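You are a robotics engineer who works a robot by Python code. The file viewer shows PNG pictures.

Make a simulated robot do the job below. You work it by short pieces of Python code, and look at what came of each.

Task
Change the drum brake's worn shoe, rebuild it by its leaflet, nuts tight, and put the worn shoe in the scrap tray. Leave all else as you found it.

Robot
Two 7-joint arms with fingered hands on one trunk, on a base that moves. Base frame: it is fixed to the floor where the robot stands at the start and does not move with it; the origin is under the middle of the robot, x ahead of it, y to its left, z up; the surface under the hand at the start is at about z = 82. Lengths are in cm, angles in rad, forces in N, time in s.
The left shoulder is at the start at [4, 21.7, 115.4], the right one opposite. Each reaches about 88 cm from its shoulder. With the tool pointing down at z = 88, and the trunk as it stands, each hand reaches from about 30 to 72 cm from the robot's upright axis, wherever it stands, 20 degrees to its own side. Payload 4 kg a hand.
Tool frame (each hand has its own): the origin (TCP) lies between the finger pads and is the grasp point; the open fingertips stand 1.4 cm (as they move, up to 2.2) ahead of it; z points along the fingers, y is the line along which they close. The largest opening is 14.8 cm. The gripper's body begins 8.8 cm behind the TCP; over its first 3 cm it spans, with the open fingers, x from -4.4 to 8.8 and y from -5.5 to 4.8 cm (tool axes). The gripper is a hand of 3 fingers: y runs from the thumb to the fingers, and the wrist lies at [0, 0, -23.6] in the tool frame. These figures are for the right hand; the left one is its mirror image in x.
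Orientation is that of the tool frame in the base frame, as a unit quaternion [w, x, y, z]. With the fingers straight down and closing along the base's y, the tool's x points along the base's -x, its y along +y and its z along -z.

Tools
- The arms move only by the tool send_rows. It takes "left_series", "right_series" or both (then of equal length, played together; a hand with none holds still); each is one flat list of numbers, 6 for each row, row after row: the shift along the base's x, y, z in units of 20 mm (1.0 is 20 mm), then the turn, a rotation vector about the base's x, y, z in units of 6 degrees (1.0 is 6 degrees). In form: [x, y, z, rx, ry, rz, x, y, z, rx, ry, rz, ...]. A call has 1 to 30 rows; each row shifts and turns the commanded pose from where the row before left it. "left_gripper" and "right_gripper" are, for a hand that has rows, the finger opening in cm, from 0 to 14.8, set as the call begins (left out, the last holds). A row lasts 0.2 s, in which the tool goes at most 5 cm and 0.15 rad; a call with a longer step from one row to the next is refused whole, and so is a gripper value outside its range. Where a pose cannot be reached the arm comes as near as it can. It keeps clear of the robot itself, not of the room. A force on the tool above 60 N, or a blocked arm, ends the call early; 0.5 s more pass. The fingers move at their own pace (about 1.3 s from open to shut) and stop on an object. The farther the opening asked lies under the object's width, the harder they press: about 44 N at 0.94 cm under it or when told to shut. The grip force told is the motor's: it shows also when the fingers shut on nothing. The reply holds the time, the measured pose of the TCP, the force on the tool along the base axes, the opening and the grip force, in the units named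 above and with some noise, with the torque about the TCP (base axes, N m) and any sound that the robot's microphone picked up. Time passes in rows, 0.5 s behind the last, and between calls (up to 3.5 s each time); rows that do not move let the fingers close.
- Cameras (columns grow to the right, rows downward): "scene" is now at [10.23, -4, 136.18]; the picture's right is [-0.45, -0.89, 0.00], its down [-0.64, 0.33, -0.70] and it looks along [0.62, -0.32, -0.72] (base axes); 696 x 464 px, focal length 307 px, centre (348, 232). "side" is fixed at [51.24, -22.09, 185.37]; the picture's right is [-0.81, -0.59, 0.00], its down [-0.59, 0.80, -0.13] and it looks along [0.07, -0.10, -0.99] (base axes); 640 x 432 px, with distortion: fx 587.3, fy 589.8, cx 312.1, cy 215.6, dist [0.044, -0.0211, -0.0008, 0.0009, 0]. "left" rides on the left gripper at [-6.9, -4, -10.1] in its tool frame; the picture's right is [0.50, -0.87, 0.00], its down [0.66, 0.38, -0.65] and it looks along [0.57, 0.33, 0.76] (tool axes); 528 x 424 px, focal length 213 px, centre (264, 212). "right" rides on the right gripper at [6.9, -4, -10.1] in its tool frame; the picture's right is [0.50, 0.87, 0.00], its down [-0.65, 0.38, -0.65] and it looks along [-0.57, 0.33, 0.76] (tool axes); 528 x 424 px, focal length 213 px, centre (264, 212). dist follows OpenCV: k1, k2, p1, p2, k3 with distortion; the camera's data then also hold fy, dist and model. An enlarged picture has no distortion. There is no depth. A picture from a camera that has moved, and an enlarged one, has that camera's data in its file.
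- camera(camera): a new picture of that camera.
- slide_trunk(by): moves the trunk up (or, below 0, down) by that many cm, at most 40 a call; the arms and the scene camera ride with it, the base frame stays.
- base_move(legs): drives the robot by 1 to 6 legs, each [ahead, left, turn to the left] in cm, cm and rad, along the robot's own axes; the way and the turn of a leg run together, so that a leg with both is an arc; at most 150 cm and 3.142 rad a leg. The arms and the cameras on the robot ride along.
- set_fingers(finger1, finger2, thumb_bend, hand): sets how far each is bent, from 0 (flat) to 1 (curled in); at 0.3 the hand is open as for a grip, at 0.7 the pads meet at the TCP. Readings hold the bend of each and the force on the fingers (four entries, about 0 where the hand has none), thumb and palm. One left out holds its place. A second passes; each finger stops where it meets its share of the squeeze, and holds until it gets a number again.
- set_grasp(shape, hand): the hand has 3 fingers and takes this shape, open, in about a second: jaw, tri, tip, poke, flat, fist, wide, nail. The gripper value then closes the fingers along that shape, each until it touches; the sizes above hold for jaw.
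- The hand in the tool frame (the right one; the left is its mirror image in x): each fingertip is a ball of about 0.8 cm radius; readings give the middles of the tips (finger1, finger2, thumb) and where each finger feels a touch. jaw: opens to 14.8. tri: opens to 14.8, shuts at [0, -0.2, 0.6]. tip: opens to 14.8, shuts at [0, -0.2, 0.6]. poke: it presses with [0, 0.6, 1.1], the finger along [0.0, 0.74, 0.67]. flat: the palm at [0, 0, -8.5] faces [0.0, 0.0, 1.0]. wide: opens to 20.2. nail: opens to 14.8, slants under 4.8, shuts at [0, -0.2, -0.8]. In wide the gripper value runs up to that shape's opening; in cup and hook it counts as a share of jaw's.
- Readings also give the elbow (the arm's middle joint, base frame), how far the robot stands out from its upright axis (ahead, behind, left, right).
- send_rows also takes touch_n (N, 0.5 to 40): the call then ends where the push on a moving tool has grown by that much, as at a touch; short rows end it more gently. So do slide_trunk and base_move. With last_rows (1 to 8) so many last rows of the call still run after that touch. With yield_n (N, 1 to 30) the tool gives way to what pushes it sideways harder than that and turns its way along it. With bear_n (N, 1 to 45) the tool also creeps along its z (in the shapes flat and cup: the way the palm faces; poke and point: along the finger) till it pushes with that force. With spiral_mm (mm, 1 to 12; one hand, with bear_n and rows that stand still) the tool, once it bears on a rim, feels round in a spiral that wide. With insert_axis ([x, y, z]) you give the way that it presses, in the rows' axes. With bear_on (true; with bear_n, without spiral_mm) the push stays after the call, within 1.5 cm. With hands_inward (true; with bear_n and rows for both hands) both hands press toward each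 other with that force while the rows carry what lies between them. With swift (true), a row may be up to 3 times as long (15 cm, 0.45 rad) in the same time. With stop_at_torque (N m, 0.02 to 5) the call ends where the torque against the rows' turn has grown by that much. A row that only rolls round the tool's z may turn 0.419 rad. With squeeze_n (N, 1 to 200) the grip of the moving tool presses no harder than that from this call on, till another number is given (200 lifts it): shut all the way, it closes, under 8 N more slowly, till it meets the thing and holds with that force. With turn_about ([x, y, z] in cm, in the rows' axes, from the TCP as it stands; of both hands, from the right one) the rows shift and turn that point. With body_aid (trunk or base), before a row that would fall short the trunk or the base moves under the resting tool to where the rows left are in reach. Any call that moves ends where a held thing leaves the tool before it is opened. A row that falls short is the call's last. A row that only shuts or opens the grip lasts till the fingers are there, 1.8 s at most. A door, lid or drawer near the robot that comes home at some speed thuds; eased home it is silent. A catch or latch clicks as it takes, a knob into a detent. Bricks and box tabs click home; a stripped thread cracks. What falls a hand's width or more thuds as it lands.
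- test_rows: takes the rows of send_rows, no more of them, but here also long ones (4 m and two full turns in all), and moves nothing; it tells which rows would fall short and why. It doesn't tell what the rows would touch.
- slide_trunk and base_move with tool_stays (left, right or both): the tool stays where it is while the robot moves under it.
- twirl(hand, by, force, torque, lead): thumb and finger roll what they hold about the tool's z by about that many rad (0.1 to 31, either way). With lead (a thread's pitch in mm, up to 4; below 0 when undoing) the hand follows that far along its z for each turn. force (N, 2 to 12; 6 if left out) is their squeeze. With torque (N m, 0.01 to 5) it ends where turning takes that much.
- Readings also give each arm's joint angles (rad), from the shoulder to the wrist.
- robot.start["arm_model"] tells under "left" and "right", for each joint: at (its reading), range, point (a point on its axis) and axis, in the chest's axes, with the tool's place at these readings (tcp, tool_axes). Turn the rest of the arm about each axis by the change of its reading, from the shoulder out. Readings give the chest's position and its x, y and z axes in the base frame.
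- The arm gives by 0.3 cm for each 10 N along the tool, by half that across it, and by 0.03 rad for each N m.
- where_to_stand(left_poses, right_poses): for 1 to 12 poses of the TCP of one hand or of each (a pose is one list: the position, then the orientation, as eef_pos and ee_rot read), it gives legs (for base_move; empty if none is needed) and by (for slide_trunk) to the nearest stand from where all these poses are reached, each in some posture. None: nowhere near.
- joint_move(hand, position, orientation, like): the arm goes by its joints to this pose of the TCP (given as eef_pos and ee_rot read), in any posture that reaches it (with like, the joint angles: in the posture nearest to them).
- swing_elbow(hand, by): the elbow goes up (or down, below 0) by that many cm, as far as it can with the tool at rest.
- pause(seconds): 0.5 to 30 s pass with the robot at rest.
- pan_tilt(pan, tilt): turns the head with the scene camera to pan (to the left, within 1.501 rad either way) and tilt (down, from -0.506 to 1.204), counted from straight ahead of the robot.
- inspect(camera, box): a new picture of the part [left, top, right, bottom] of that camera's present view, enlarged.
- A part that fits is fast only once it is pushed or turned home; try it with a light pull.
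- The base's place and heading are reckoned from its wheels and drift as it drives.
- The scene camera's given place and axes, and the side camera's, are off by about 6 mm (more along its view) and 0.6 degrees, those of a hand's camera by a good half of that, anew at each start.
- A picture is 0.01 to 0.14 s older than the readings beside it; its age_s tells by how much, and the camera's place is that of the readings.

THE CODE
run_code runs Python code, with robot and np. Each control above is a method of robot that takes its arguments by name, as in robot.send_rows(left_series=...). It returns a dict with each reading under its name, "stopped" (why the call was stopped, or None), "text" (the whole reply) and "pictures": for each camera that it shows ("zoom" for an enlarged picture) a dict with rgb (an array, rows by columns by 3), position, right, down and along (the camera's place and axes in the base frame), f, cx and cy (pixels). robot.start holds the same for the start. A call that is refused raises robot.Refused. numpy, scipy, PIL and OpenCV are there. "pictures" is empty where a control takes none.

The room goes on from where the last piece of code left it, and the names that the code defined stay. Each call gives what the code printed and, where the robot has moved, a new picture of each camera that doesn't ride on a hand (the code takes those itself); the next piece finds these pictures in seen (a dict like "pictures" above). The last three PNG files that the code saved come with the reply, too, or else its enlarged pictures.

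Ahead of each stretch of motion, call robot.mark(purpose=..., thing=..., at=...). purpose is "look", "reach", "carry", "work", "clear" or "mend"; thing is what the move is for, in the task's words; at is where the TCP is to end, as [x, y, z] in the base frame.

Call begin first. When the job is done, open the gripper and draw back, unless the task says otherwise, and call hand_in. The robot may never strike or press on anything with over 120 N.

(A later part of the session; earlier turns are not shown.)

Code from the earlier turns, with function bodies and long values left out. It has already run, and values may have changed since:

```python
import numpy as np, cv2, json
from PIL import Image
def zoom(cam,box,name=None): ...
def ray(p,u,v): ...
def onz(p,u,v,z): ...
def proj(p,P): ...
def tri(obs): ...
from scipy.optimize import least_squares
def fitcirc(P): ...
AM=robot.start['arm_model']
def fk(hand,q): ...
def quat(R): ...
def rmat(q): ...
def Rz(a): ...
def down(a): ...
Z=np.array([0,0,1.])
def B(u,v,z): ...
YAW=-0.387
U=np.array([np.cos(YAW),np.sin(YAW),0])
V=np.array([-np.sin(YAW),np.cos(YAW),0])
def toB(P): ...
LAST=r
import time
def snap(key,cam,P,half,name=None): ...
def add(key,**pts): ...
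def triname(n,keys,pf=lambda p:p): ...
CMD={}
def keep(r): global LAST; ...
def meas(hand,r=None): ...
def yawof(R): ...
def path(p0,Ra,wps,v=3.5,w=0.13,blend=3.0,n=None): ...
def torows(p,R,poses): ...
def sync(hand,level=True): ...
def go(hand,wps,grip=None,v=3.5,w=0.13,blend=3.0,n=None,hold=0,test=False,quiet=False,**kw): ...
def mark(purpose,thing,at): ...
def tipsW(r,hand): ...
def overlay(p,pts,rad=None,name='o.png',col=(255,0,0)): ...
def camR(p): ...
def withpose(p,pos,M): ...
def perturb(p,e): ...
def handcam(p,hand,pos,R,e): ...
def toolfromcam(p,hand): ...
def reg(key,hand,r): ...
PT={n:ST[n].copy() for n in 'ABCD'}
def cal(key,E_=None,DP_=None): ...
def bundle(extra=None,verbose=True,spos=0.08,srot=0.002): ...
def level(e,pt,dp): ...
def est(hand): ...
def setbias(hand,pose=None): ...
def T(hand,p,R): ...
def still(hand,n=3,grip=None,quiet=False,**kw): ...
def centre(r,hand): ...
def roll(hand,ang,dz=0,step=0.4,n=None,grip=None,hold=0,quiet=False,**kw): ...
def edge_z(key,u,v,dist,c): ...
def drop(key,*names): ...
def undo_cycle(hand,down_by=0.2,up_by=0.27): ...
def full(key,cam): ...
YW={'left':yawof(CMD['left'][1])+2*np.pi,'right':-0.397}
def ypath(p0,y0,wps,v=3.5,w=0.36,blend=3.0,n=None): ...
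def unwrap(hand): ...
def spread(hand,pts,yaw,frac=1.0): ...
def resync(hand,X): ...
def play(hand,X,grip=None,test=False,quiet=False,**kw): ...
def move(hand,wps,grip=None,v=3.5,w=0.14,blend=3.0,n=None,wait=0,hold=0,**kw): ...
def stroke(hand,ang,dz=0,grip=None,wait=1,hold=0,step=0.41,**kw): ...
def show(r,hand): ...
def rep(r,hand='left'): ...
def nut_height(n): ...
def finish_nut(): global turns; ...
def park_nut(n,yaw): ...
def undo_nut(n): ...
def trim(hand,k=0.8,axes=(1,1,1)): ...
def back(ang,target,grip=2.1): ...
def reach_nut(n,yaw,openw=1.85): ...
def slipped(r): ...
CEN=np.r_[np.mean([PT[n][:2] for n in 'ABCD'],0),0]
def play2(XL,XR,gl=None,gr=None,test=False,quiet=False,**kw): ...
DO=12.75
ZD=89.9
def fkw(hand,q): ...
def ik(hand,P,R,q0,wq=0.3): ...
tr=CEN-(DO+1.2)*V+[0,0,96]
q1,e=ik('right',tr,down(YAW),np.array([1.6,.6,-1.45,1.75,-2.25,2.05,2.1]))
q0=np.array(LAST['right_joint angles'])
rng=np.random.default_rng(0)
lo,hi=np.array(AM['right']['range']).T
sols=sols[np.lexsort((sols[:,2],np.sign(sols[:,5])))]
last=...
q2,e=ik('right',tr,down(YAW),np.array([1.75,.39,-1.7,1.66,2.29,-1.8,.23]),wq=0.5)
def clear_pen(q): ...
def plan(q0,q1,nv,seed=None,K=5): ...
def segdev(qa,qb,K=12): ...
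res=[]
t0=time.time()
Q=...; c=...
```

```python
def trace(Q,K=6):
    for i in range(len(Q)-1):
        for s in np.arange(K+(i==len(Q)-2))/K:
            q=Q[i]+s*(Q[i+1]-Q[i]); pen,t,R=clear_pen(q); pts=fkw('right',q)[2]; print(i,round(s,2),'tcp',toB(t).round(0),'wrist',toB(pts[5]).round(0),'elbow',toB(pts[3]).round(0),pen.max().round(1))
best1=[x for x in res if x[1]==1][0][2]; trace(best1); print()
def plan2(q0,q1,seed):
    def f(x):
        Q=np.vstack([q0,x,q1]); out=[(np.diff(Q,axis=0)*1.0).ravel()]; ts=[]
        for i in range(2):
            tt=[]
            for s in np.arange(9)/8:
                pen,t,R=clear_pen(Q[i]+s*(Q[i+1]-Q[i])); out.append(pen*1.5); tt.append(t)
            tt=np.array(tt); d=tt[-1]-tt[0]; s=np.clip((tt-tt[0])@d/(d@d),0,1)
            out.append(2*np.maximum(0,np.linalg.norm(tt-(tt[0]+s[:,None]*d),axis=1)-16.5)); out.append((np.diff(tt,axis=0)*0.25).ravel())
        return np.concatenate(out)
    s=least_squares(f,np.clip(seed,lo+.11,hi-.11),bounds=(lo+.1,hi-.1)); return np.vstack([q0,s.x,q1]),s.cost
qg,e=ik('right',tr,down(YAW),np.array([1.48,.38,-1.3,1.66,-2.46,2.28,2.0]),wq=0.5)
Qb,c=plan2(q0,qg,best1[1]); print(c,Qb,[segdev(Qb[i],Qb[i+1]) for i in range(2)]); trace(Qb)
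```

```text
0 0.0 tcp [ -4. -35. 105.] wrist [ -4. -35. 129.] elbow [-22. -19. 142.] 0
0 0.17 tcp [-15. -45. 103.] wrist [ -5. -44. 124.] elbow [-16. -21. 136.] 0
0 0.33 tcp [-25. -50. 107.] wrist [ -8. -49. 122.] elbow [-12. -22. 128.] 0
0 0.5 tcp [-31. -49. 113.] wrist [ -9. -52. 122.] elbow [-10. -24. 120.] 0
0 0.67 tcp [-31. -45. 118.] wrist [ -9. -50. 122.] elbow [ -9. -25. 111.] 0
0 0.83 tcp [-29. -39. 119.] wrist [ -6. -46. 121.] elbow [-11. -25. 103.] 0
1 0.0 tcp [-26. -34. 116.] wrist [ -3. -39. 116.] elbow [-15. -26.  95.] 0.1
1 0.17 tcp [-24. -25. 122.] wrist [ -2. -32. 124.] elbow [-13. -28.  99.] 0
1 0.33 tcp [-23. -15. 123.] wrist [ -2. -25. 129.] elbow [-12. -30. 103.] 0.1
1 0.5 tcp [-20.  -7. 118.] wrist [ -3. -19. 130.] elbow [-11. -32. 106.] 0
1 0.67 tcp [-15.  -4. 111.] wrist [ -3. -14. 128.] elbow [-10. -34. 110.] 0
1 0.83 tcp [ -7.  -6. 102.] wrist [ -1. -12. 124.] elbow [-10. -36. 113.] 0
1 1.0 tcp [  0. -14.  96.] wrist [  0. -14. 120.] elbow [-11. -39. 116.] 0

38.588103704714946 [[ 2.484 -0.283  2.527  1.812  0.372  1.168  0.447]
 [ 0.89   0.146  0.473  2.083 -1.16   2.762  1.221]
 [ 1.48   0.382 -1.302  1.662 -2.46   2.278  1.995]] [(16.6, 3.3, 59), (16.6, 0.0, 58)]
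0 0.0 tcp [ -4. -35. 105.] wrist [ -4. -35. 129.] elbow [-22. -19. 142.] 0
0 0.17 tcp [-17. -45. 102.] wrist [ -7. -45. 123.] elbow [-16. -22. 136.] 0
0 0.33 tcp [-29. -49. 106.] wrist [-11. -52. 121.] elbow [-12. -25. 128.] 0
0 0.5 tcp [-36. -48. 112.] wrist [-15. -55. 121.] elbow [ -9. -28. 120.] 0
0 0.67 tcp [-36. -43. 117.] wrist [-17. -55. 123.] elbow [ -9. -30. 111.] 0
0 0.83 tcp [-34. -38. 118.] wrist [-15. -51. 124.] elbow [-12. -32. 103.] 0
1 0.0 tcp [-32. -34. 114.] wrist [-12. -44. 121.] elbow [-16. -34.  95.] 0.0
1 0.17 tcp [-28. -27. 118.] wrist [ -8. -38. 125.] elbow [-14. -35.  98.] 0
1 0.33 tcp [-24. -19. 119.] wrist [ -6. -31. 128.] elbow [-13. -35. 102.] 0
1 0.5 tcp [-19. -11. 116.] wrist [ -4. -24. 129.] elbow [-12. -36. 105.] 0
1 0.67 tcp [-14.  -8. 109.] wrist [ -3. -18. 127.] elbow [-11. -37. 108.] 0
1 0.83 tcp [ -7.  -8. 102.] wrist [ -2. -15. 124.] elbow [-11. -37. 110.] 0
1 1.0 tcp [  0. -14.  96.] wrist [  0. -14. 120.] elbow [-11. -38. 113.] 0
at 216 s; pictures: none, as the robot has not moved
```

```python
def segd(P,a,b):
    d=b-a; s=np.clip((P-a)@d/(d@d),0,1); return np.linalg.norm(P-a-s*d)
def clear_pen(q):
    t,R,pts=fkw('right',q); el,wr=pts[3],pts[5]; sh=pts[1]
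    cam=t+R@[8,-4.6,-10.5]; tips=[t+R@x for x in ([6.2,3.6,.6],[-6.2,3.6,.6],[0,-7.3,.6])]
    S=[(x,1.5) for x in tips]+[(t-R[:,2]*10,6.5),(cam,3),(wr,6),((el+wr)/2,6),(el,7),((sh+el)/2,6.5)]
    out=[]
    for i,(P,rad) in enumerate(S):
        b=toB(P)
        dshelf=np.linalg.norm([max(10.4-b[0],0),max(b[1]+24.8,0),max(114-b[2],0)])
        dbench=np.linalg.norm([max(-16-b[0],0),max(b[2]-(93 if b[1]<-44 or abs(b[1])<11 else 87),0)])
        dbody=np.hypot(b[0]+47,b[1]+6)-17 if i<8 else 99
        out+=[max(0,rad+5-dshelf),max(0,rad+1.5-dbench),max(0,rad+4-(21-b[0])),max(0,rad+3-dbody),max(0,rad+7.5+3-segd(P,sh,el)) if i<5 else 0,max(0,rad+12-np.hypot(b[0]+6,b[1]-19))]
    return np.array(out),t,R
def plan3(q0,q1,seed,K=6):
    nv=len(seed)
    def f(x):
        Q=np.vstack([q0,x.reshape(nv,7),q1]); out=[(np.diff(Q,axis=0)*1.0).ravel()]
        for i in range(nv+1):
            tt=[]
            for s in np.arange(K+1)/K:
                pen,t,R=clear_pen(Q[i]+s*(Q[i+1]-Q[i])); out.append(pen*1.5); tt.append(t)
            tt=np.array(tt); d=tt[-1]-tt[0]; s=np.clip((tt-tt[0])@d/(d@d),0,1)
            out.append(2*np.maximum(0,np.linalg.norm(tt-(tt[0]+s[:,None]*d),axis=1)-16.5)); out.append((np.diff(tt,axis=0)*0.25).ravel()); out.append(2*np.maximum(0,min(tt[0,2],tt[-1,2])-3.5-tt[:,2]))
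        return np.concatenate(out)
    s=least_squares(f,np.clip(seed,lo+.11,hi-.11).ravel(),bounds=(np.tile(lo+.1,nv),np.tile(hi-.1,nv)),max_nfev=30); return np.vstack([q0,s.x.reshape(nv,7),q1]),s.cost
res=[];t0=time.time()
for nv in (1,2):
  for goal in (q2,qg):
    for k in range(5):
        seed=np.array([q0+(goal-q0)*(i+1)/(nv+1) for i in range(nv)])+rng.normal(0,0.5,(nv,7)); seed[:,3]=rng.uniform(0.2,2.0); seed[:,0]=rng.uniform(0.7,1.6)
        Q,c=plan3(q0,goal,seed); res.append((c,nv,Q))
print(time.time()-t0); res.sort(key=lambda x:x[0])
for nv in (1,2):
    for c,_,Q in [x for x in res if x[1]==nv][:5]:
        print(nv,round(c,1),[segdev(Q[i],Q[i+1]) for i in range(nv+1)],'pen',max(clear_pen(Q[i]+s*(Q[i+1]-Q[i]))[0].max() for i in range(nv+1) for s in np.linspace(0,1,12)).round(1),Q[1:].round(2).tolist())
```

```text
46.834527015686035
1 50.2 [(16.6, 3.5, 60), (16.6, 0.0, 60)] pen 0.6 [[0.87, 0.28, 0.59, 1.77, -1.2, 2.76, 1.08], [1.48, 0.38, -1.3, 1.66, -2.46, 2.28, 1.99]]
1 50.3 [(16.6, 3.5, 60), (16.5, 0.0, 60)] pen 0.6 [[0.87, 0.28, 0.55, 1.78, -1.16, 2.76, 0.65], [1.48, 0.38, -1.3, 1.66, -2.46, 2.28, 1.99]]
1 50.3 [(16.6, 3.5, 60), (16.5, 0.0, 60)] pen 0.6 [[0.87, 0.28, 0.55, 1.78, -1.16, 2.76, 0.65], [1.48, 0.38, -1.3, 1.66, -2.46, 2.28, 1.99]]
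1 50.3 [(16.6, 3.5, 60), (16.5, 0.0, 60)] pen 0.6 [[0.87, 0.28, 0.55, 1.78, -1.16, 2.76, 0.65], [1.48, 0.38, -1.3, 1.66, -2.46, 2.28, 1.99]]
1 50.3 [(16.6, 3.5, 60), (16.5, 0.0, 60)] pen 0.6 [[0.87, 0.28, 0.55, 1.78, -1.16, 2.76, 0.65], [1.48, 0.38, -1.3, 1.66, -2.46, 2.28, 1.99]]
2 25.2 [(7.9, 1.2, 31), (12.1, 0.0, 33), (5.6, 0.0, 33)] pen 0.6 [[1.5, -0.3, 1.21, 1.63, -0.88, 2.73, 0.7], [0.99, 0.56, 0.03, 1.83, -1.89, 2.76, 1.03], [1.48, 0.38, -1.3, 1.66, -2.46, 2.28, 1.99]]
2 33.4 [(7.3, 3.7, 35), (7.3, 0.0, 39), (12.8, 0.0, 40)] pen 0.6 [[0.94, -0.3, 1.11, 1.46, -1.1, 2.76, 1.11], [0.87, -0.28, 0.06, 1.04, -1.7, 2.76, 1.76], [1.48, 0.38, -1.3, 1.66, -2.46, 2.28, 1.99]]
2 34.2 [(10.3, 3.3, 40), (8.7, 0.0, 43), (8.2, 0.0, 31)] pen 0.8 [[0.93, -0.3, 1.03, 1.48, -1.2, 2.76, 1.3], [0.88, -0.26, 0.0, 0.97, -1.98, 2.76, 2.13], [1.48, 0.38, -1.3, 1.66, -2.46, 2.28, 1.99]]
2 48.3 [(16.9, 4.0, 63), (6.1, 0.0, 36), (7.4, 0.0, 35)] pen 3.4 [[1.21, 0.66, 0.78, 1.75, -0.74, 2.51, 0.97], [0.56, 0.54, 0.28, 1.89, -1.63, 2.52, 1.5], [1.48, 0.38, -1.3, 1.66, -2.46, 2.28, 1.99]]
2 57.6 [(16.6, 3.9, 53), (16.7, 0.0, 49), (14.9, 0.0, 61)] pen 2.2 [[1.12, -0.3, 0.75, 1.84, 1.01, 0.85, 0.32], [0.82, 0.8, 0.23, 1.84, 2.64, -1.11, 0.18], [1.75, 0.4, -1.7, 1.66, 2.29, -1.8, 0.23]]
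at 216 s; pictures: none, as the robot has not moved
```

```python
Qb=[x for x in res if x[1]==2][0][2]; trace(Qb,4)
def jmove(q,P=None,R=None):
    t,Rq,_=fkw('right',q); P=t if P is None else P; R=Rq if R is None else R
    mark('reach','drum',P)
    try:
        r=keep(robot.joint_move(hand='right',position=[float(x) for x in P],orientation=quat(R),like=[float(x) for x in q])); show(r,'right'); return True
    except robot.Refused as e: print('refused',e); return False
ok=jmove(Qb[1])
```

```text
0 0.0 tcp [ -4. -35. 105.] wrist [ -4. -35. 129.] elbow [-22. -19. 142.] 0
0 0.25 tcp [-14. -43. 105.] wrist [ -4. -42. 126.] elbow [-17. -19. 136.] 0
0 0.5 tcp [-21. -46. 109.] wrist [ -4. -46. 125.] elbow [-13. -20. 129.] 0
0 0.75 tcp [-24. -44. 113.] wrist [ -3. -47. 124.] elbow [-10. -20. 122.] 0
1 0.0 tcp [-22. -41. 115.] wrist [ -1. -44. 123.] elbow [-10. -19. 114.] 0.0
1 0.25 tcp [-26. -41. 122.] wrist [ -5. -49. 127.] elbow [-10. -27. 110.] 0
1 0.5 tcp [-26. -36. 126.] wrist [ -7. -50. 129.] elbow [-11. -34. 106.] 0.0
1 0.75 tcp [-22. -30. 125.] wrist [ -8. -48. 129.] elbow [-14. -41. 103.] 0.1
2 0.0 tcp [-17. -27. 117.] wrist [ -7. -45. 126.] elbow [-18. -47. 101.] 0.0
2 0.25 tcp [-12. -20. 113.] wrist [ -3. -36. 127.] elbow [-16. -45. 104.] 0
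2 0.5 tcp [ -8. -14. 108.] wrist [ -1. -27. 126.] elbow [-14. -43. 107.] 0.0
2 0.75 tcp [ -4. -12. 101.] wrist [  0. -19. 123.] elbow [-12. -40. 110.] 0
2 1.0 tcp [  0. -14.  96.] wrist [  0. -14. 120.] elbow [-11. -38. 113.] 0.6
t=219.8 right pos[ 15.02 -58.89 115.  ] B[-22.371 -41.502 115.   ] yaw -2.281 tilt[-0.818  0.453] F[0.6, -0.1, -0.1] mFNone T[0.03, -0.03, 0.04] w 13.02 gf 0.1  
   tips [[6.22, 3.63, 0.56], [-6.23, 3.63, 0.64], [0.0, -7.31, 0.58]] ff [0.0, 0.0, 0.1, 0.0, 0.0, 0.1] touch None q [1.559, -0.325, 1.281, 1.653, -0.831, 2.642, 0.841]
at 220 s; pictures: scene, side
```

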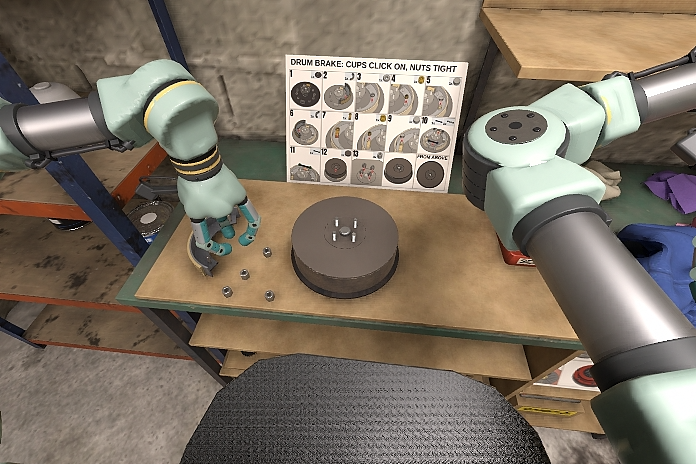

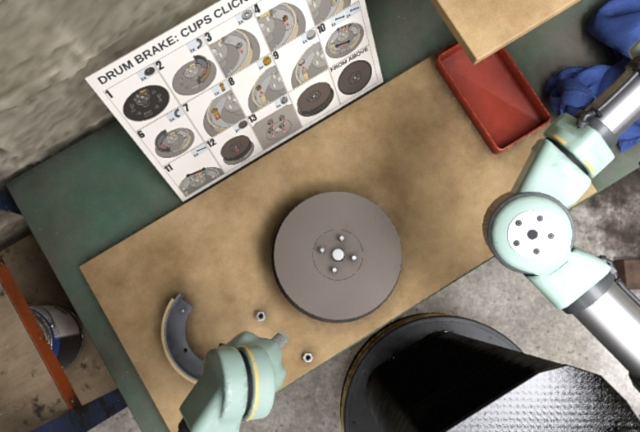

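```python
ok=jmove(Qb[2])
if ok: ok=jmove(qg,tr,down(YAW))
if ok:
    CMD['right']=(tr.copy(),down(YAW)); YW['right']=YAW; print(est('right')[0],tr)
    Image.fromarray(robot.camera(camera='right')['pictures']['right']['rgb']).save('a.png')
    snap('r1','right',PT['hub'],60,'b.png'); reg('r1','right',LAST)
```

```text
t=224.8 right pos[ 25.28 -47.04 116.75] B[-17.342 -26.656 116.75 ] yaw 0.350 tilt[-0.116  0.907] F[0.4, -0.5, 0.2] mFNone T[-0.03, 0.02, 0.0] w 13.02 gf 0.0  
   tips [[6.22, 3.63, 0.56], [-6.23, 3.63, 0.64], [0.0, -7.31, 0.58]] ff [0.1, 0.0, 0.0, 0.1, 0.1, 0.0] touch None q [1.279, 1.068, -0.771, 1.852, -1.114, 1.995, 0.986]
t=228.1 right pos[ 46.56 -41.64  96.04] B[  0.326 -13.624  96.04 ] yaw -0.387 tilt[0.002 0.002] F[-0.5, 0.4, -0.2] mFNone T[-0.01, 0.0, 0.0] w 13.02 gf 0.1  
   tips [[6.22, 3.63, 0.56], [-6.23, 3.63, 0.64], [0.0, -7.31, 0.58]] ff [0.1, 0.1, 0.0, 0.0, 0.0, 0.0] touch None q [1.492, 0.386, -1.318, 1.684, -2.435, 2.257, 2.032]
[ 46.567 -41.67   96.069] [ 46.549 -41.809  96.   ]
at 228 s; pictures: scene, side, a.png, b.png
```

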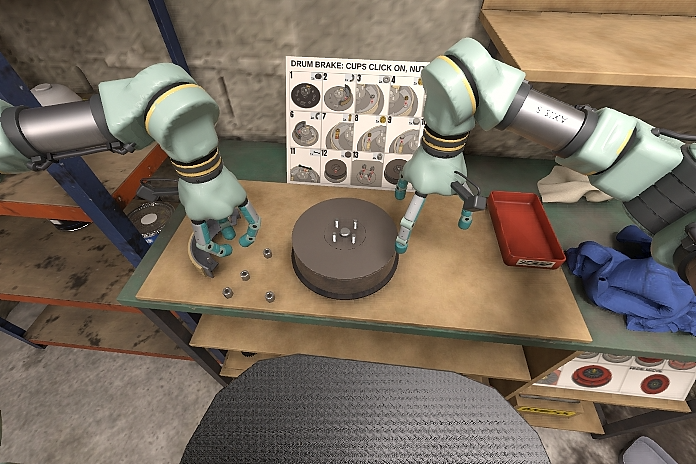

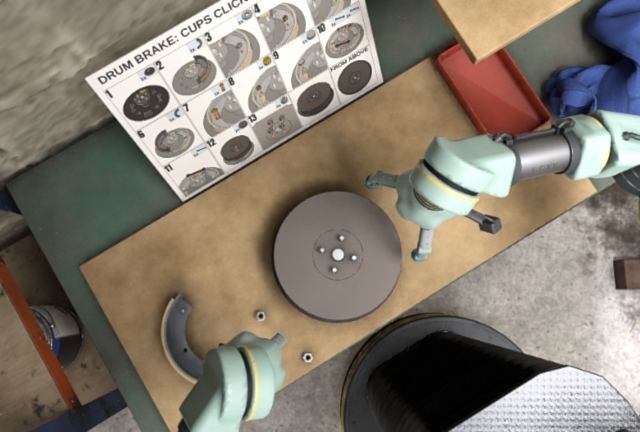

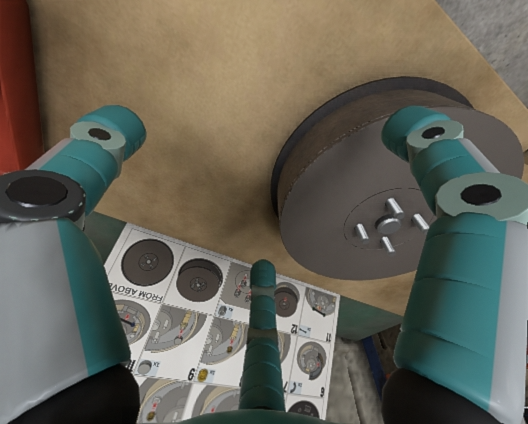

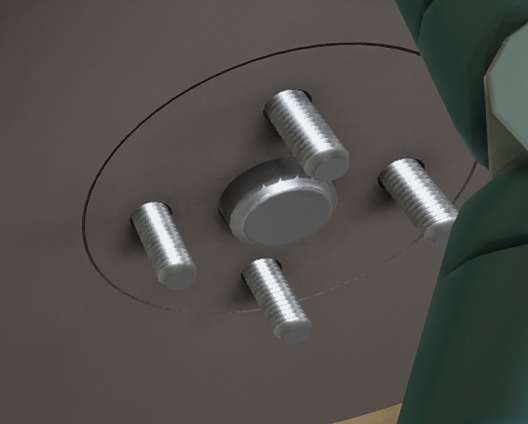

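```python
add('r1',C=(330,166),A=(180,277),B=(296,333),hub=(288,217))
def reach_ok(r): return 'every row is in reach' in r['text']
tl=CEN+(DO+1.0)*V+[0,0,ZD]; tr=CEN-(DO+1.0)*V+[0,0,ZD]
XL=ypath(CMD['left'][0],YW['left'],[(tl+[0,0,4]+0.3*V,YAW+np.pi),(tl,None)],w=0.13,v=[3,1.6],blend=1.5)
XR=ypath(CMD['right'][0],YW['right'],[(tr,None)],n=len(XL))
PARK=B(-3.2,-21.9,0); sh=PARK-CEN
ext=lambda X:X+ypath(X[-1][:3],X[-1][3],[(X[-1][:3]+[0,0,8],None),(X[-1][:3]+[0,0,8]+sh,None),(X[-1][:3]+sh+[0,0,-2.2],None)],n=12)
r=play2(ext(XL),ext(XR),test=True)
if reach_ok(r):
    mark('reach','drum',tl)
    r=play2(XL,XR,gl=13)
    r=keep(robot.set_fingers(thumb_bend=0.0,hand='left')); show(r,'left')
    snap('l20','left',PT['hub'],70,'a.png'); reg('l20','left',r); snap('r2','right',PT['hub'],70,'b.png'); reg('r2','right',r)
    snap('t','scene',PT['hub'],150,'c.png')
```

```text
24 every row is in reach
left fingertips at the last pose, as now bent (base frame): [[43.6, -35.6, 87.0], [46.4, -36.7, 87.0], [46.0, -33.7, 87.0]]
right fingertips at the last pose, as now bent (base frame): [[30.5, -55.0, 87.1], [42.2, -59.7, 87.1], [32.3, -67.4, 87.2]]
t=230.9 left pos[ 57.1  -16.32  89.8 ] B[ 0.531 13.801 89.8  ] yaw 2.753 tilt[-0.002  0.   ] F[0.3, 0.1, -0.1] mFNone T[0.02, -0.02, 0.01] w 12.75 gf 0.1  
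   tips [[-6.31, 3.61, 0.66], [6.33, 3.6, 0.59], [-0.03, -7.26, 0.62]] ff [0.1, 0.0, 0.0, 0.0, 0.0, 0.1] touch None q [1.457, 0.709, -1.468, 1.792, -2.3, 1.976, 2.009]
t=230.9 right pos[ 46.51 -41.65  89.92] B[  0.284 -13.653  89.92 ] yaw -0.387 tilt[0.002 0.002] F[-0.7, 0.3, 0.3] mFNone T[0.01, 0.01, 0.0] w 13.02 gf 0.0  
   tips [[6.22, 3.63, 0.56], [-6.23, 3.63, 0.64], [0.0, -7.31, 0.58]] ff [0.0, 0.0, 0.0, 0.1, 0.0, 0.0] touch None q [1.375, 0.387, -1.34, 1.686, -2.492, 2.162, 2.072]
t=232.4 left pos[ 57.09 -16.33  89.79] B[ 0.525 13.788 89.79 ] yaw 2.753 tilt[-0.002  0.   ] F[-0.4, 0.5, 0.5] mF[0.03, -0.16, -0.23] T[0.0, -0.01, 0.01] w 13.7 gf 0.0  
   tips [[-6.31, 3.61, 0.66], [6.33, 3.6, 0.59], [0.01, -10.16, -0.78]] ff [0.0, 0.0, 0.1, 0.0, 0.1, 0.1] touch None q [1.457, 0.709, -1.468, 1.792, -2.3, 1.976, 2.009]
at 232 s; pictures: scene, side, a.png, b.png, c.png
```

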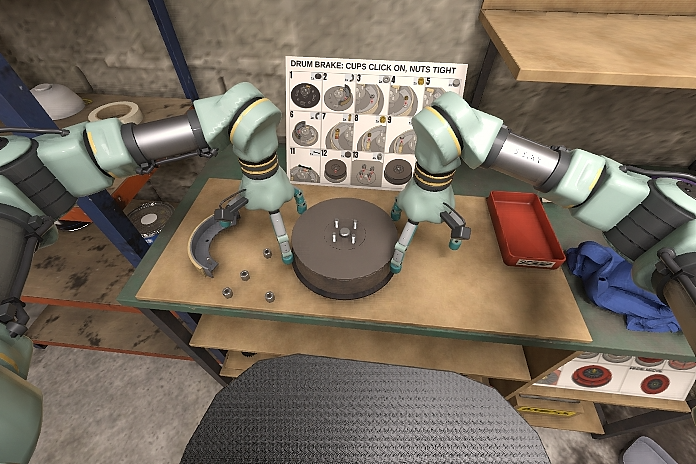

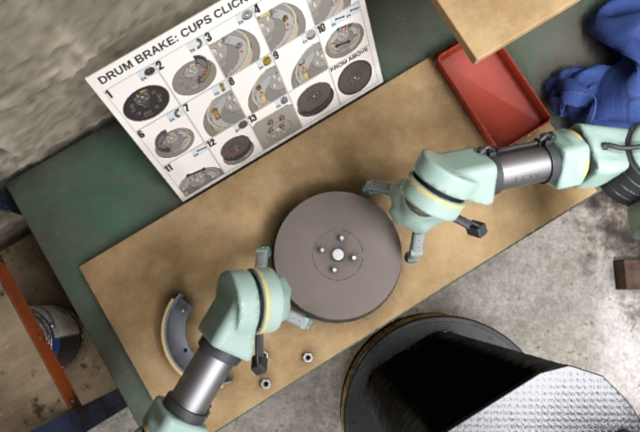

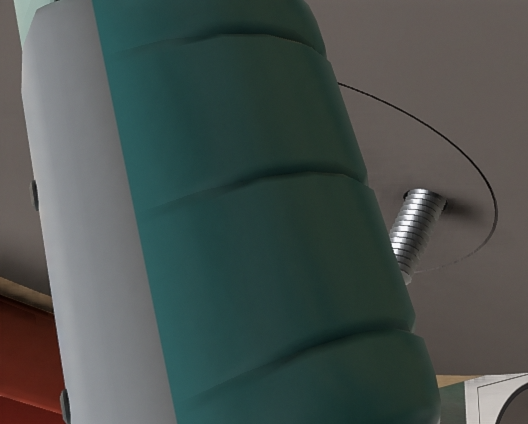

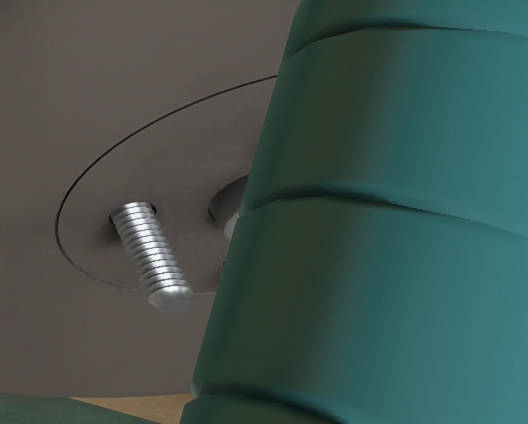

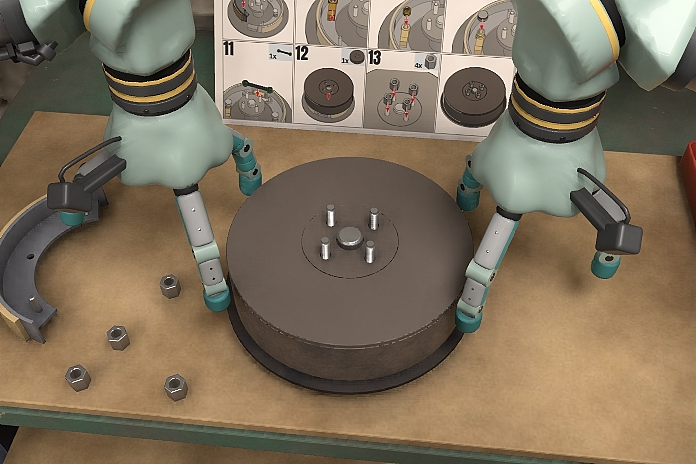

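```python
add('r2',A=(175,302))
r=keep(robot.set_fingers(thumb_bend=1.0,hand='left')); show(r,'left')
Image.fromarray(robot.camera(camera='left')['pictures']['left']['rgb']).save('a.png')
snap('t','scene',CMD['left'][0]+[0,0,2],55,'b.png');
```

```text
t=233.9 left pos[ 57.09 -16.33  89.79] B[ 0.525 13.788 89.79 ] yaw 2.753 tilt[-0.002  0.   ] F[0.4, 0.0, 0.6] mF[-0.11, 0.09, 0.01] T[-0.01, 0.0, -0.04] w 9.08 gf 0.0  
   tips [[-6.31, 3.61, 0.66], [6.33, 3.6, 0.59], [-0.03, -4.89, 0.91]] ff [0.0, 0.1, 0.0, 0.0, 0.0, 0.1] touch None q [1.457, 0.709, -1.468, 1.792, -2.3, 1.976, 2.009]
at 234 s; pictures: scene, side, a.png, b.png
```

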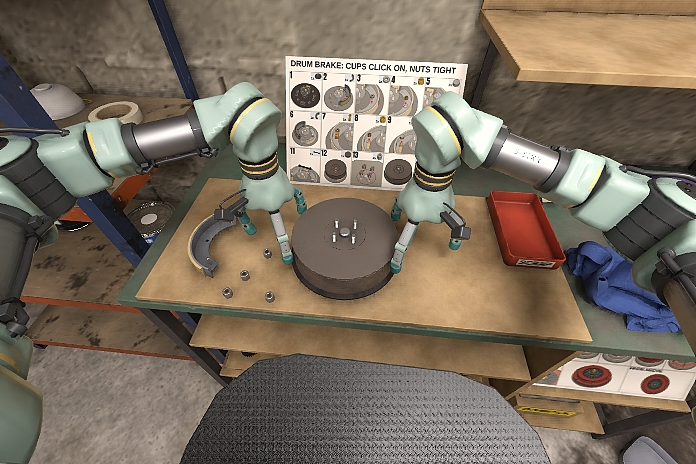

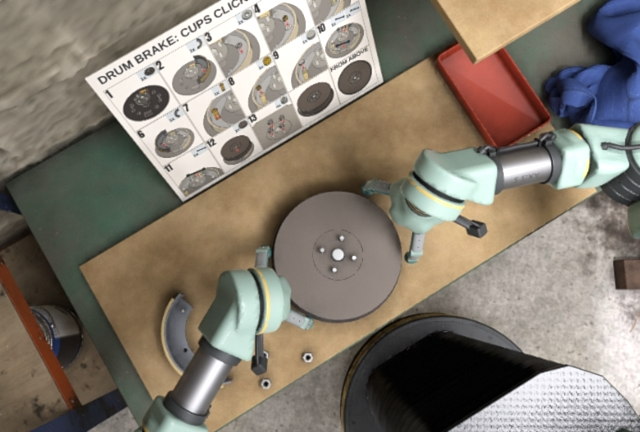

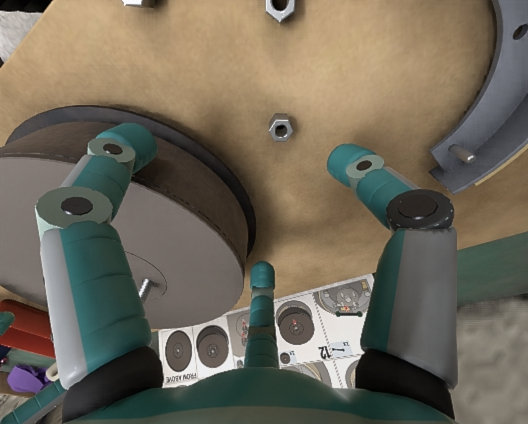

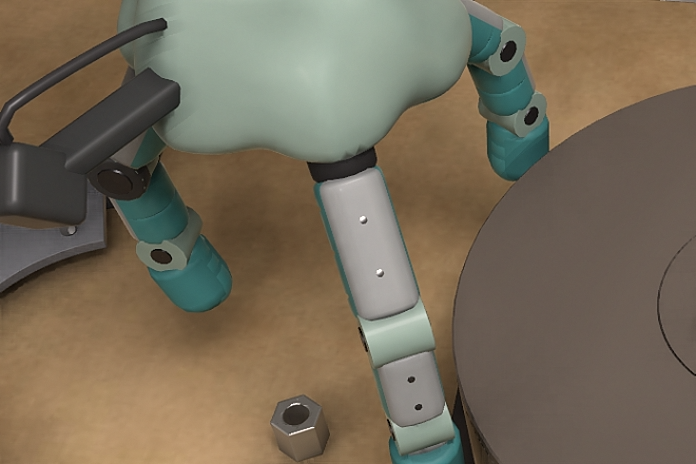

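```python
print(trim('left'),trim('right'))
def both(dl,dr,n,hold=0,**kw):
    X={}
    for h,d in (('left',dl),('right',dr)):
        x=np.r_[CMD[h][0],YW[h]]; d=np.r_[d,0] if len(d)==3 else np.array(d); X[h]=[x+d*(i+1)/n for i in range(n)]+[x+d]*hold
    return play2(X['left'],X['right'],**kw)
tl=CEN+(DO+0.3)*V+[0,0,ZD]; tr=CEN-(DO+0.3)*V+[0,0,ZD]
r=both(tl-CMD['left'][0],tr-CMD['right'][0],8,hold=3,touch_n=4)
print(r['left_bend'])
Image.fromarray(robot.camera(camera='left')['pictures']['left']['rgb']).save('a.png')
snap('t','scene',CMD['left'][0]+[0,0,2],55,'b.png');
```

```text
[ 0.102 -0.047 -0.128] [ 0.001 -0.023  0.014]
t=236.8 left pos[ 56.68 -16.85  89.92] B[ 0.342 13.152 89.92 ] yaw 2.753 tilt[-0.002  0.   ] F[1.0, 0.8, 0.3] mF[-0.02, 0.11, -0.05] T[0.01, -0.01, 0.0] w 5.98 gf 0.0  
   tips [[-6.31, 3.61, 0.66], [6.33, 3.6, 0.59], [0.01, 2.54, -3.42]] ff [0.0, 0.0, 0.0, 0.0, 0.1, 0.0] touch None q [1.459, 0.695, -1.466, 1.801, -2.302, 1.981, 2.026]
t=236.8 right pos[ 46.94 -41.05  90.11] B[  0.455 -12.935  90.11 ] yaw -0.387 tilt[0.002 0.002] F[0.2, -0.2, 0.2] mF[-0.16, -0.25, 0.05] T[0.02, -0.02, -0.01] w 13.02 gf 0.2  
   tips [[6.22, 3.63, 0.56], [-6.23, 3.63, 0.64], [0.0, -7.31, 0.58]] ff [0.0, 0.1, 0.0, 0.0, 0.0, 0.0] touch None q [1.377, 0.37, -1.342, 1.681, -2.494, 2.164, 2.08]
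[0.35, 0.35, 1.0]
at 237 s; pictures: scene, side, a.png, b.png
```

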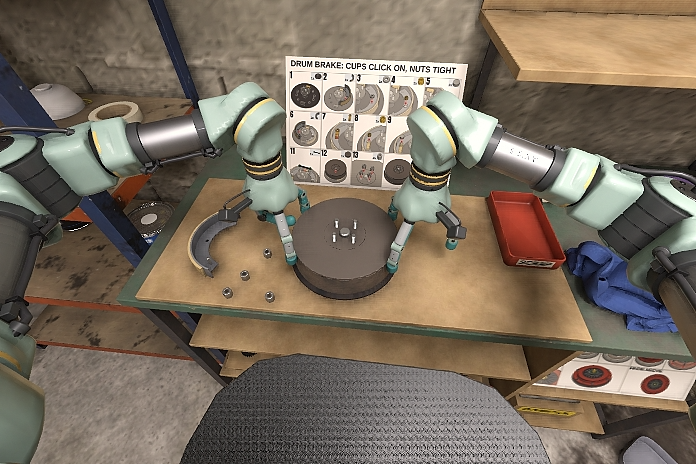

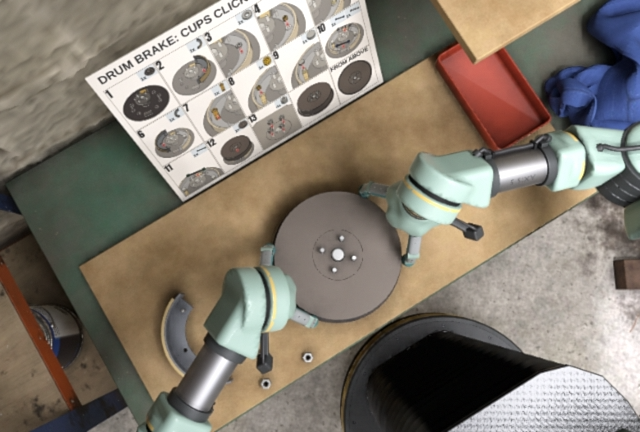

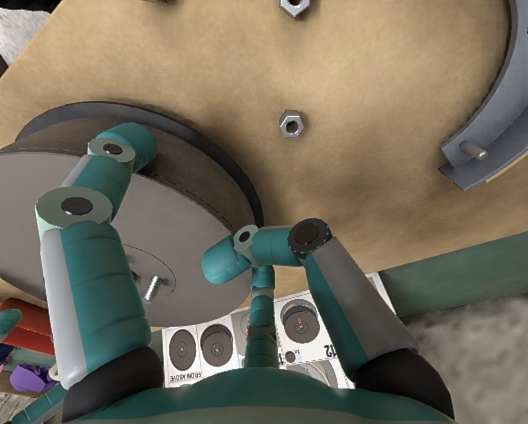

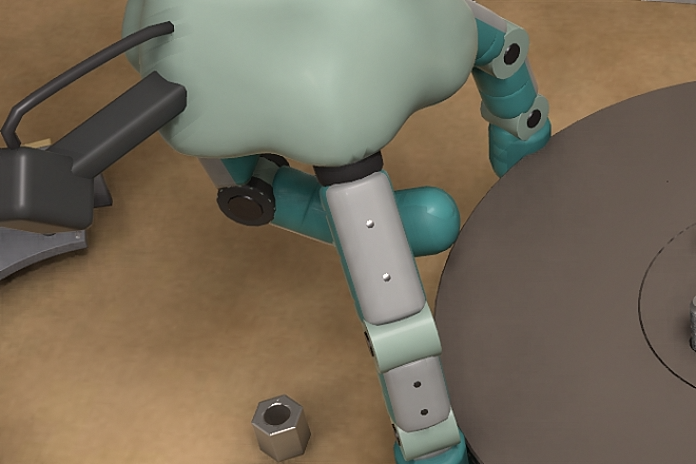

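```python
def FB(r,h):
    f=np.array(r.get(h+'_mean force') or r[h+'_force']); return np.array([f@U,f@V,f[2]])
def rep2(r):
    for h in ('left','right'):
        p,R=meas(h,r); print(h,'B',toB(p),'yaw',round(yawof(R),3),'tilt',R[:2,2],'F(u,v,z)',FB(r,h),'T',r[h+'_wrist_torque'],'ff',r[h+'_finger forces'][:2],'tips',r[h+'_fingertips'][:2],'touch',r.get(h+'_touch'))
    print(r['time_s'],r['stopped'],[l for l in r['text'].split('\n') if 'reach' in l or 'sound' in l or 'hear' in l])
mark('work','drum',CEN+(DO-0.4)*V+[0,0,ZD])
r=both(-0.7*V,0.62*V+[0,0,-0.1],5,hold=3,quiet=True); rep2(r)
```

```text
left B [ 0.389 12.48  90.01 ] yaw 2.753 tilt [ 0. -0.] F(u,v,z) [0.26  2.913 0.17 ] T [0.03, 0.02, 0.05] ff [1.4, 1.8] tips [[-6.29, 3.52, 0.62], [6.39, 3.38, 0.6]] touch [[-5.96, 4.1, 0.35], [5.96, 4.03, 0.21], None]
right B [  0.341 -12.258  89.74 ] yaw -0.39 tilt [-0.002  0.   ] F(u,v,z) [-0.115 -1.969 -0.27 ] T [-0.03, 0.01, -0.01] ff [1.4, 1.9] tips [[6.22, 3.63, 0.56], [-6.42, 3.6, 0.66]] touch [[6.06, 4.22, 0.2], [-5.99, 4.25, 0.23], None]
238.9 None []
at 239 s; pictures: scene, side
```

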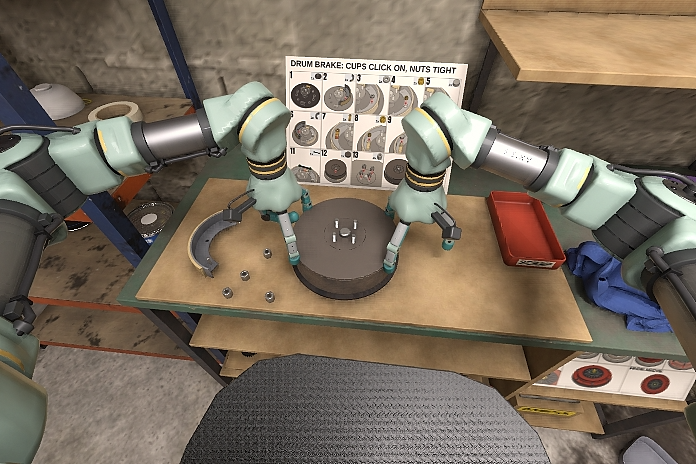

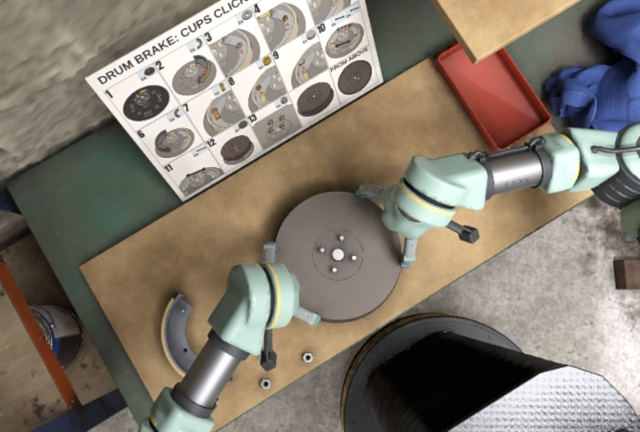

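```python
r=both(-0.55*V,0.6*V,4,hold=3,quiet=True); rep2(r)
```

```text
left B [ 0.33  12.067 89.92 ] yaw 2.755 tilt [0.    0.002] F(u,v,z) [-0.202  7.649 -0.09 ] T [0.03, 0.01, -0.01] ff [3.9, 3.8] tips [[-6.41, 3.24, 0.57], [6.44, 3.14, 0.66]] touch [[-6.08, 3.62, 0.28], [6.06, 3.72, 0.35], None]
right B [  0.389 -12.163  89.81 ] yaw -0.39 tilt [-0.004 -0.001] F(u,v,z) [ -0.404 -10.456   0.6  ] T [-0.06, -0.05, 0.07] ff [6.7, 5.7] tips [[6.26, 3.52, 0.61], [-6.34, 3.45, 0.66]] touch [[6.1, 3.97, 0.19], [-6.01, 3.98, 0.16], None]
241.0 None []
at 241 s; pictures: scene, side
```

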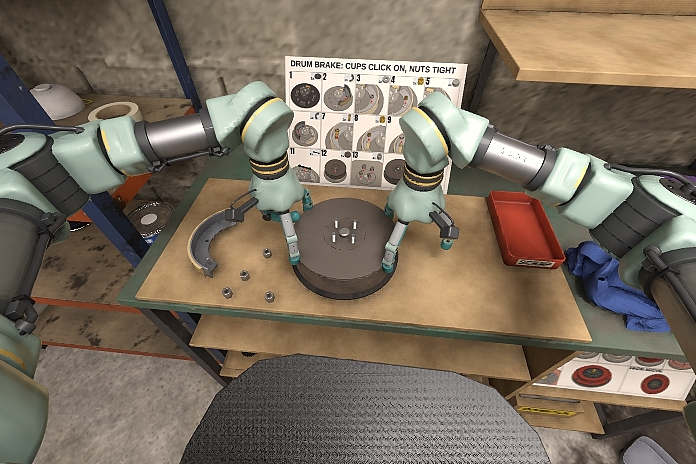

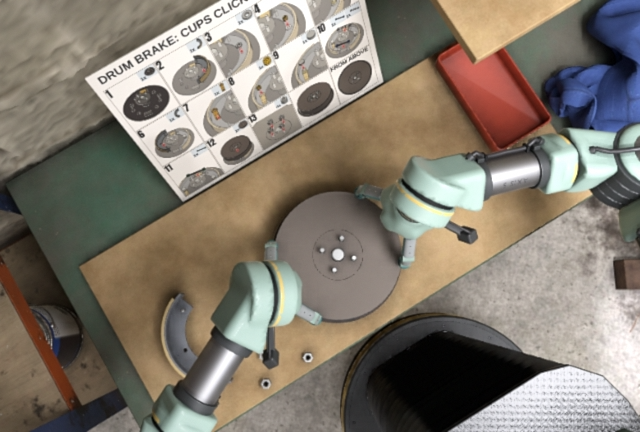

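```python
r=both(-0.85*V,0.33*V,4,hold=3,quiet=True); rep2(r)
if abs(FB(r,'left')[1]+FB(r,'right')[1])<4:
    r=both(0.9*Z,0.9*Z,5,hold=3,quiet=True); rep2(r)
snap('t','scene',PT['hub'],90,'a.png');
```

```text
left B [ 0.264 11.381 90.02 ] yaw 2.759 tilt [-0.002  0.002] F(u,v,z) [ 0.32  15.086  0.49 ] T [0.02, 0.04, 0.04] ff [7.3, 7.3] tips [[-6.45, 2.62, 0.64], [6.58, 2.69, 0.56]] touch [[-6.25, 3.19, 0.21], [6.35, 3.27, 0.09], None]
right B [  0.413 -12.142  89.86 ] yaw -0.39 tilt [-0.007 -0.003] F(u,v,z) [ -1.512 -18.283  -0.37 ] T [-0.05, 0.03, 0.13] ff [10.6, 8.8] tips [[6.42, 3.45, 0.61], [-6.3, 3.58, 0.6]] touch [[6.01, 4.01, 0.18], [-6.07, 3.96, 0.3], None]
243.0 None []
left B [ 0.328 11.224 90.8  ] yaw 2.757 tilt [-0.001  0.004] F(u,v,z) [ 0.03  11.081 -0.92 ] T [0.06, -0.01, 0.03] ff [6.2, 6.3] tips [[-6.86, 2.81, 0.43], [6.74, 2.81, 0.49]] touch [[-6.53, 3.2, 0.54], [6.47, 3.19, 0.6], None]
right B [  0.407 -11.994  90.22 ] yaw -0.391 tilt [-0.011 -0.014] F(u,v,z) [ -0.294 -19.125  -8.05 ] T [-0.38, 0.19, 0.14] ff [12.3, 10.3] tips [[6.34, 3.73, 0.61], [-6.47, 3.65, 0.62]] touch [[6.0, 4.04, 0.5], [-6.11, 4.06, 0.45], None]
245.3 None []
at 245 s; pictures: scene, side, a.png
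```

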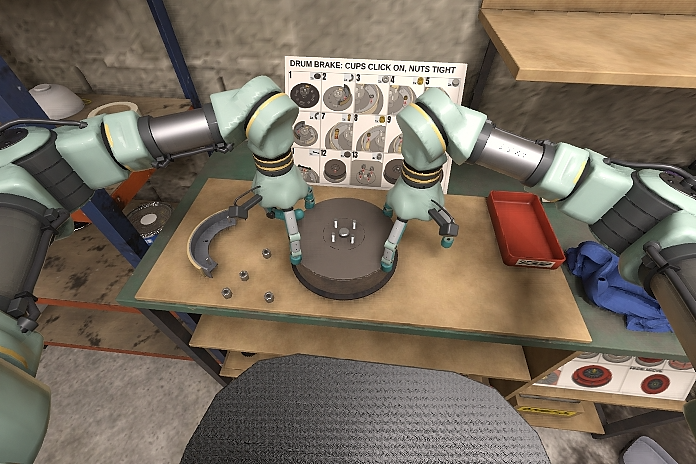

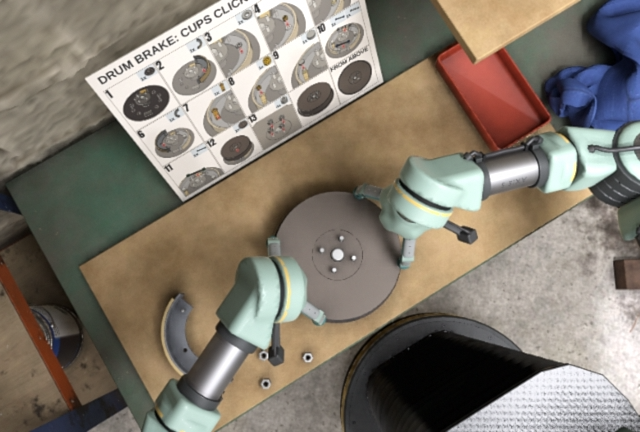

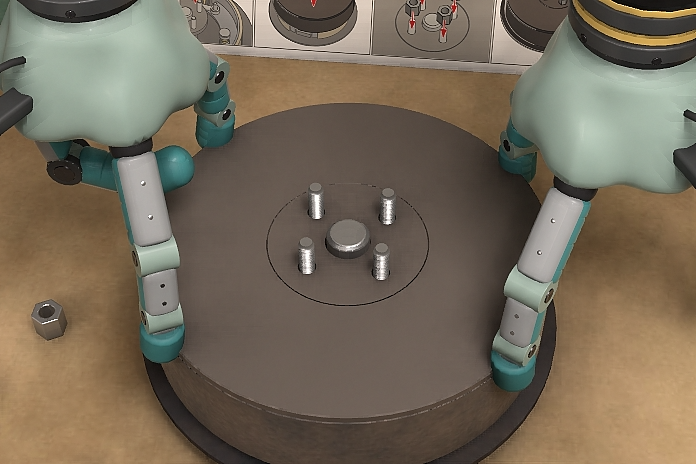

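```python
snap('t1','scene',PT['hub'],28,'a.png'); snap('t2','side',PT['hub'],30,'b.png'); snap('t3','scene',B(-8,0,87),60,'c.png'); print(LAST['text'])
```

```text
time_s: 245.3
left_eef_pos: [55.94, -18.63, 90.8]
left_ee_rot: [-0.002, 0.982, -0.191, -0.001]
left_force: [4.7, 10.1, -1.0]
left_mean force: [4.21, 10.25, -0.92]
left_wrist_torque: [0.06, -0.01, 0.03]
left_grip_width: 6.91
left_gripper_force: 6.0
left_shape: fingers
left_bend: [0.35, 0.35, 1.0]
left_finger forces: [6.2, 6.3, 0.1, 0.0, 0.0, 0.0]
left_fingertips: [[-6.86, 2.81, 0.43], [6.74, 2.81, 0.49], [0.06, 2.52, -4.43]]
left_touch: [[-6.53, 3.2, 0.54], [6.47, 3.19, 0.6], -]
left_joint angles: [1.478, 0.649, -1.464, 1.792, -2.304, 2.009, 2.054]
left_elbow: [51.27, 9.17, 113.11]
right_eef_pos: [47.25, -40.16, 90.22]
right_ee_rot: [-0.004, 0.194, 0.981, -0.008]
right_force: [-7.8, -18.3, -8.0]
right_mean force: [-7.49, -17.6, -8.05]
right_wrist_torque: [-0.38, 0.19, 0.14]
right_grip_width: 13.11
right_gripper_force: 0.0
right_shape: jaw
right_bend: [0.34, 0.34, 0.35]
right_finger forces: [12.3, 10.3, 0.0, 0.0, 0.0, 0.1]
right_fingertips: [[6.34, 3.73, 0.61], [-6.47, 3.65, 0.62], [0.0, -7.31, 0.58]]
right_touch: [[6.0, 4.04, 0.5], [-6.11, 4.06, 0.45], -]
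right_joint angles: [1.396, 0.335, -1.358, 1.656, -2.496, 2.183, 2.087]
right_elbow: [27.41, -58.94, 110.08]
left joints allow a turn about the tool's z of: [5.236, -1.222]
right joints allow a turn about the tool's z of: [1.047, -5.411]
trunk travel left (down, up): [-32.5, 18.1]
robot x, y, heading: [3.11, -15.69, -0.402]
stands out: [58.2, 27.6, 48.0, 37.6]
chest position: [3.99, -15.88, 115.69]
chest axes: [[0.922, -0.3872, -0.0059], [0.3872, 0.922, 0.0008], [0.0051, -0.003, 1.0]]
head pan, tilt: [0.12, 0.848]
at 245 s; pictures: a.png, b.png, c.png
```

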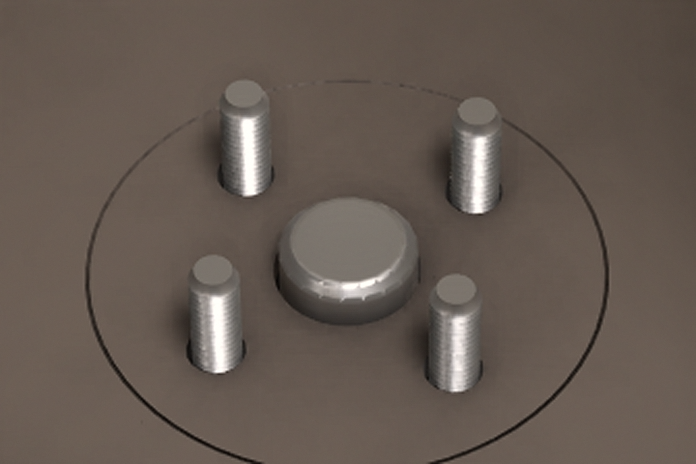

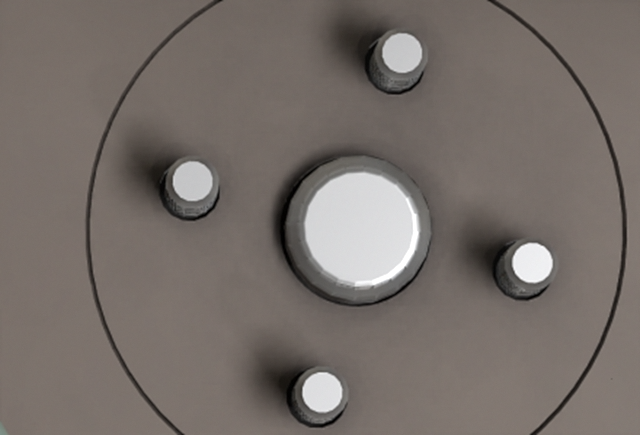

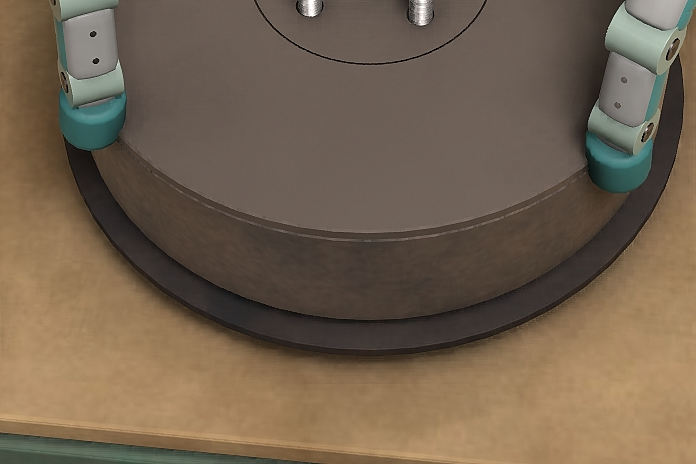

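```python
ZD=89.0
mark('mend','drum',CEN+(DO+0.1)*V+[0,0,ZD])
XS={}
for h,s in (('left',1),('right',-1)):
    p=CMD[h][0]; t=CEN+s*(DO+0.15)*V
    XS[h]=ypath(p,YW[h],[(np.r_[t[:2],90.2],None),(np.r_[t[:2],ZD],None)],v=0.5,blend=0.3,n=9)
r=play2(XS['left'],XS['right'],quiet=True,squeeze_n=200); rep2(r)
print(trim('left',0.6),trim('right',0.6))
snap('tr_s','scene',B(5,-35,86),45,'a.png'); snap('tr_d','side',B(8,-37,86),70,'b.png');
```

```text
left B [ 0.342 13.152 89.05 ] yaw 2.755 tilt [-0.001 -0.004] F(u,v,z) [-0.621  4.174  2.1  ] T [-0.09, 0.02, 0.02] ff [2.7, 2.9] tips [[-6.61, 4.39, 0.28], [6.76, 4.4, 0.36]] touch [[-6.18, 4.93, 0.04], [6.36, 4.88, -0.01], None]
right B [  0.205 -12.745  89.2  ] yaw -0.389 tilt [0.001 0.004] F(u,v,z) [ 1.002 -2.723  1.5  ] T [0.04, -0.01, 0.03] ff [1.8, 1.7] tips [[5.96, 3.85, 0.73], [-6.04, 3.75, 0.69]] touch [[5.5, 4.34, 0.21], [-5.55, 4.28, -0.14], None]
247.8 None []
[-0.005  0.062  0.064] [-0.084  0.053  0.115]
at 248 s; pictures: scene, side, a.png, b.png
```

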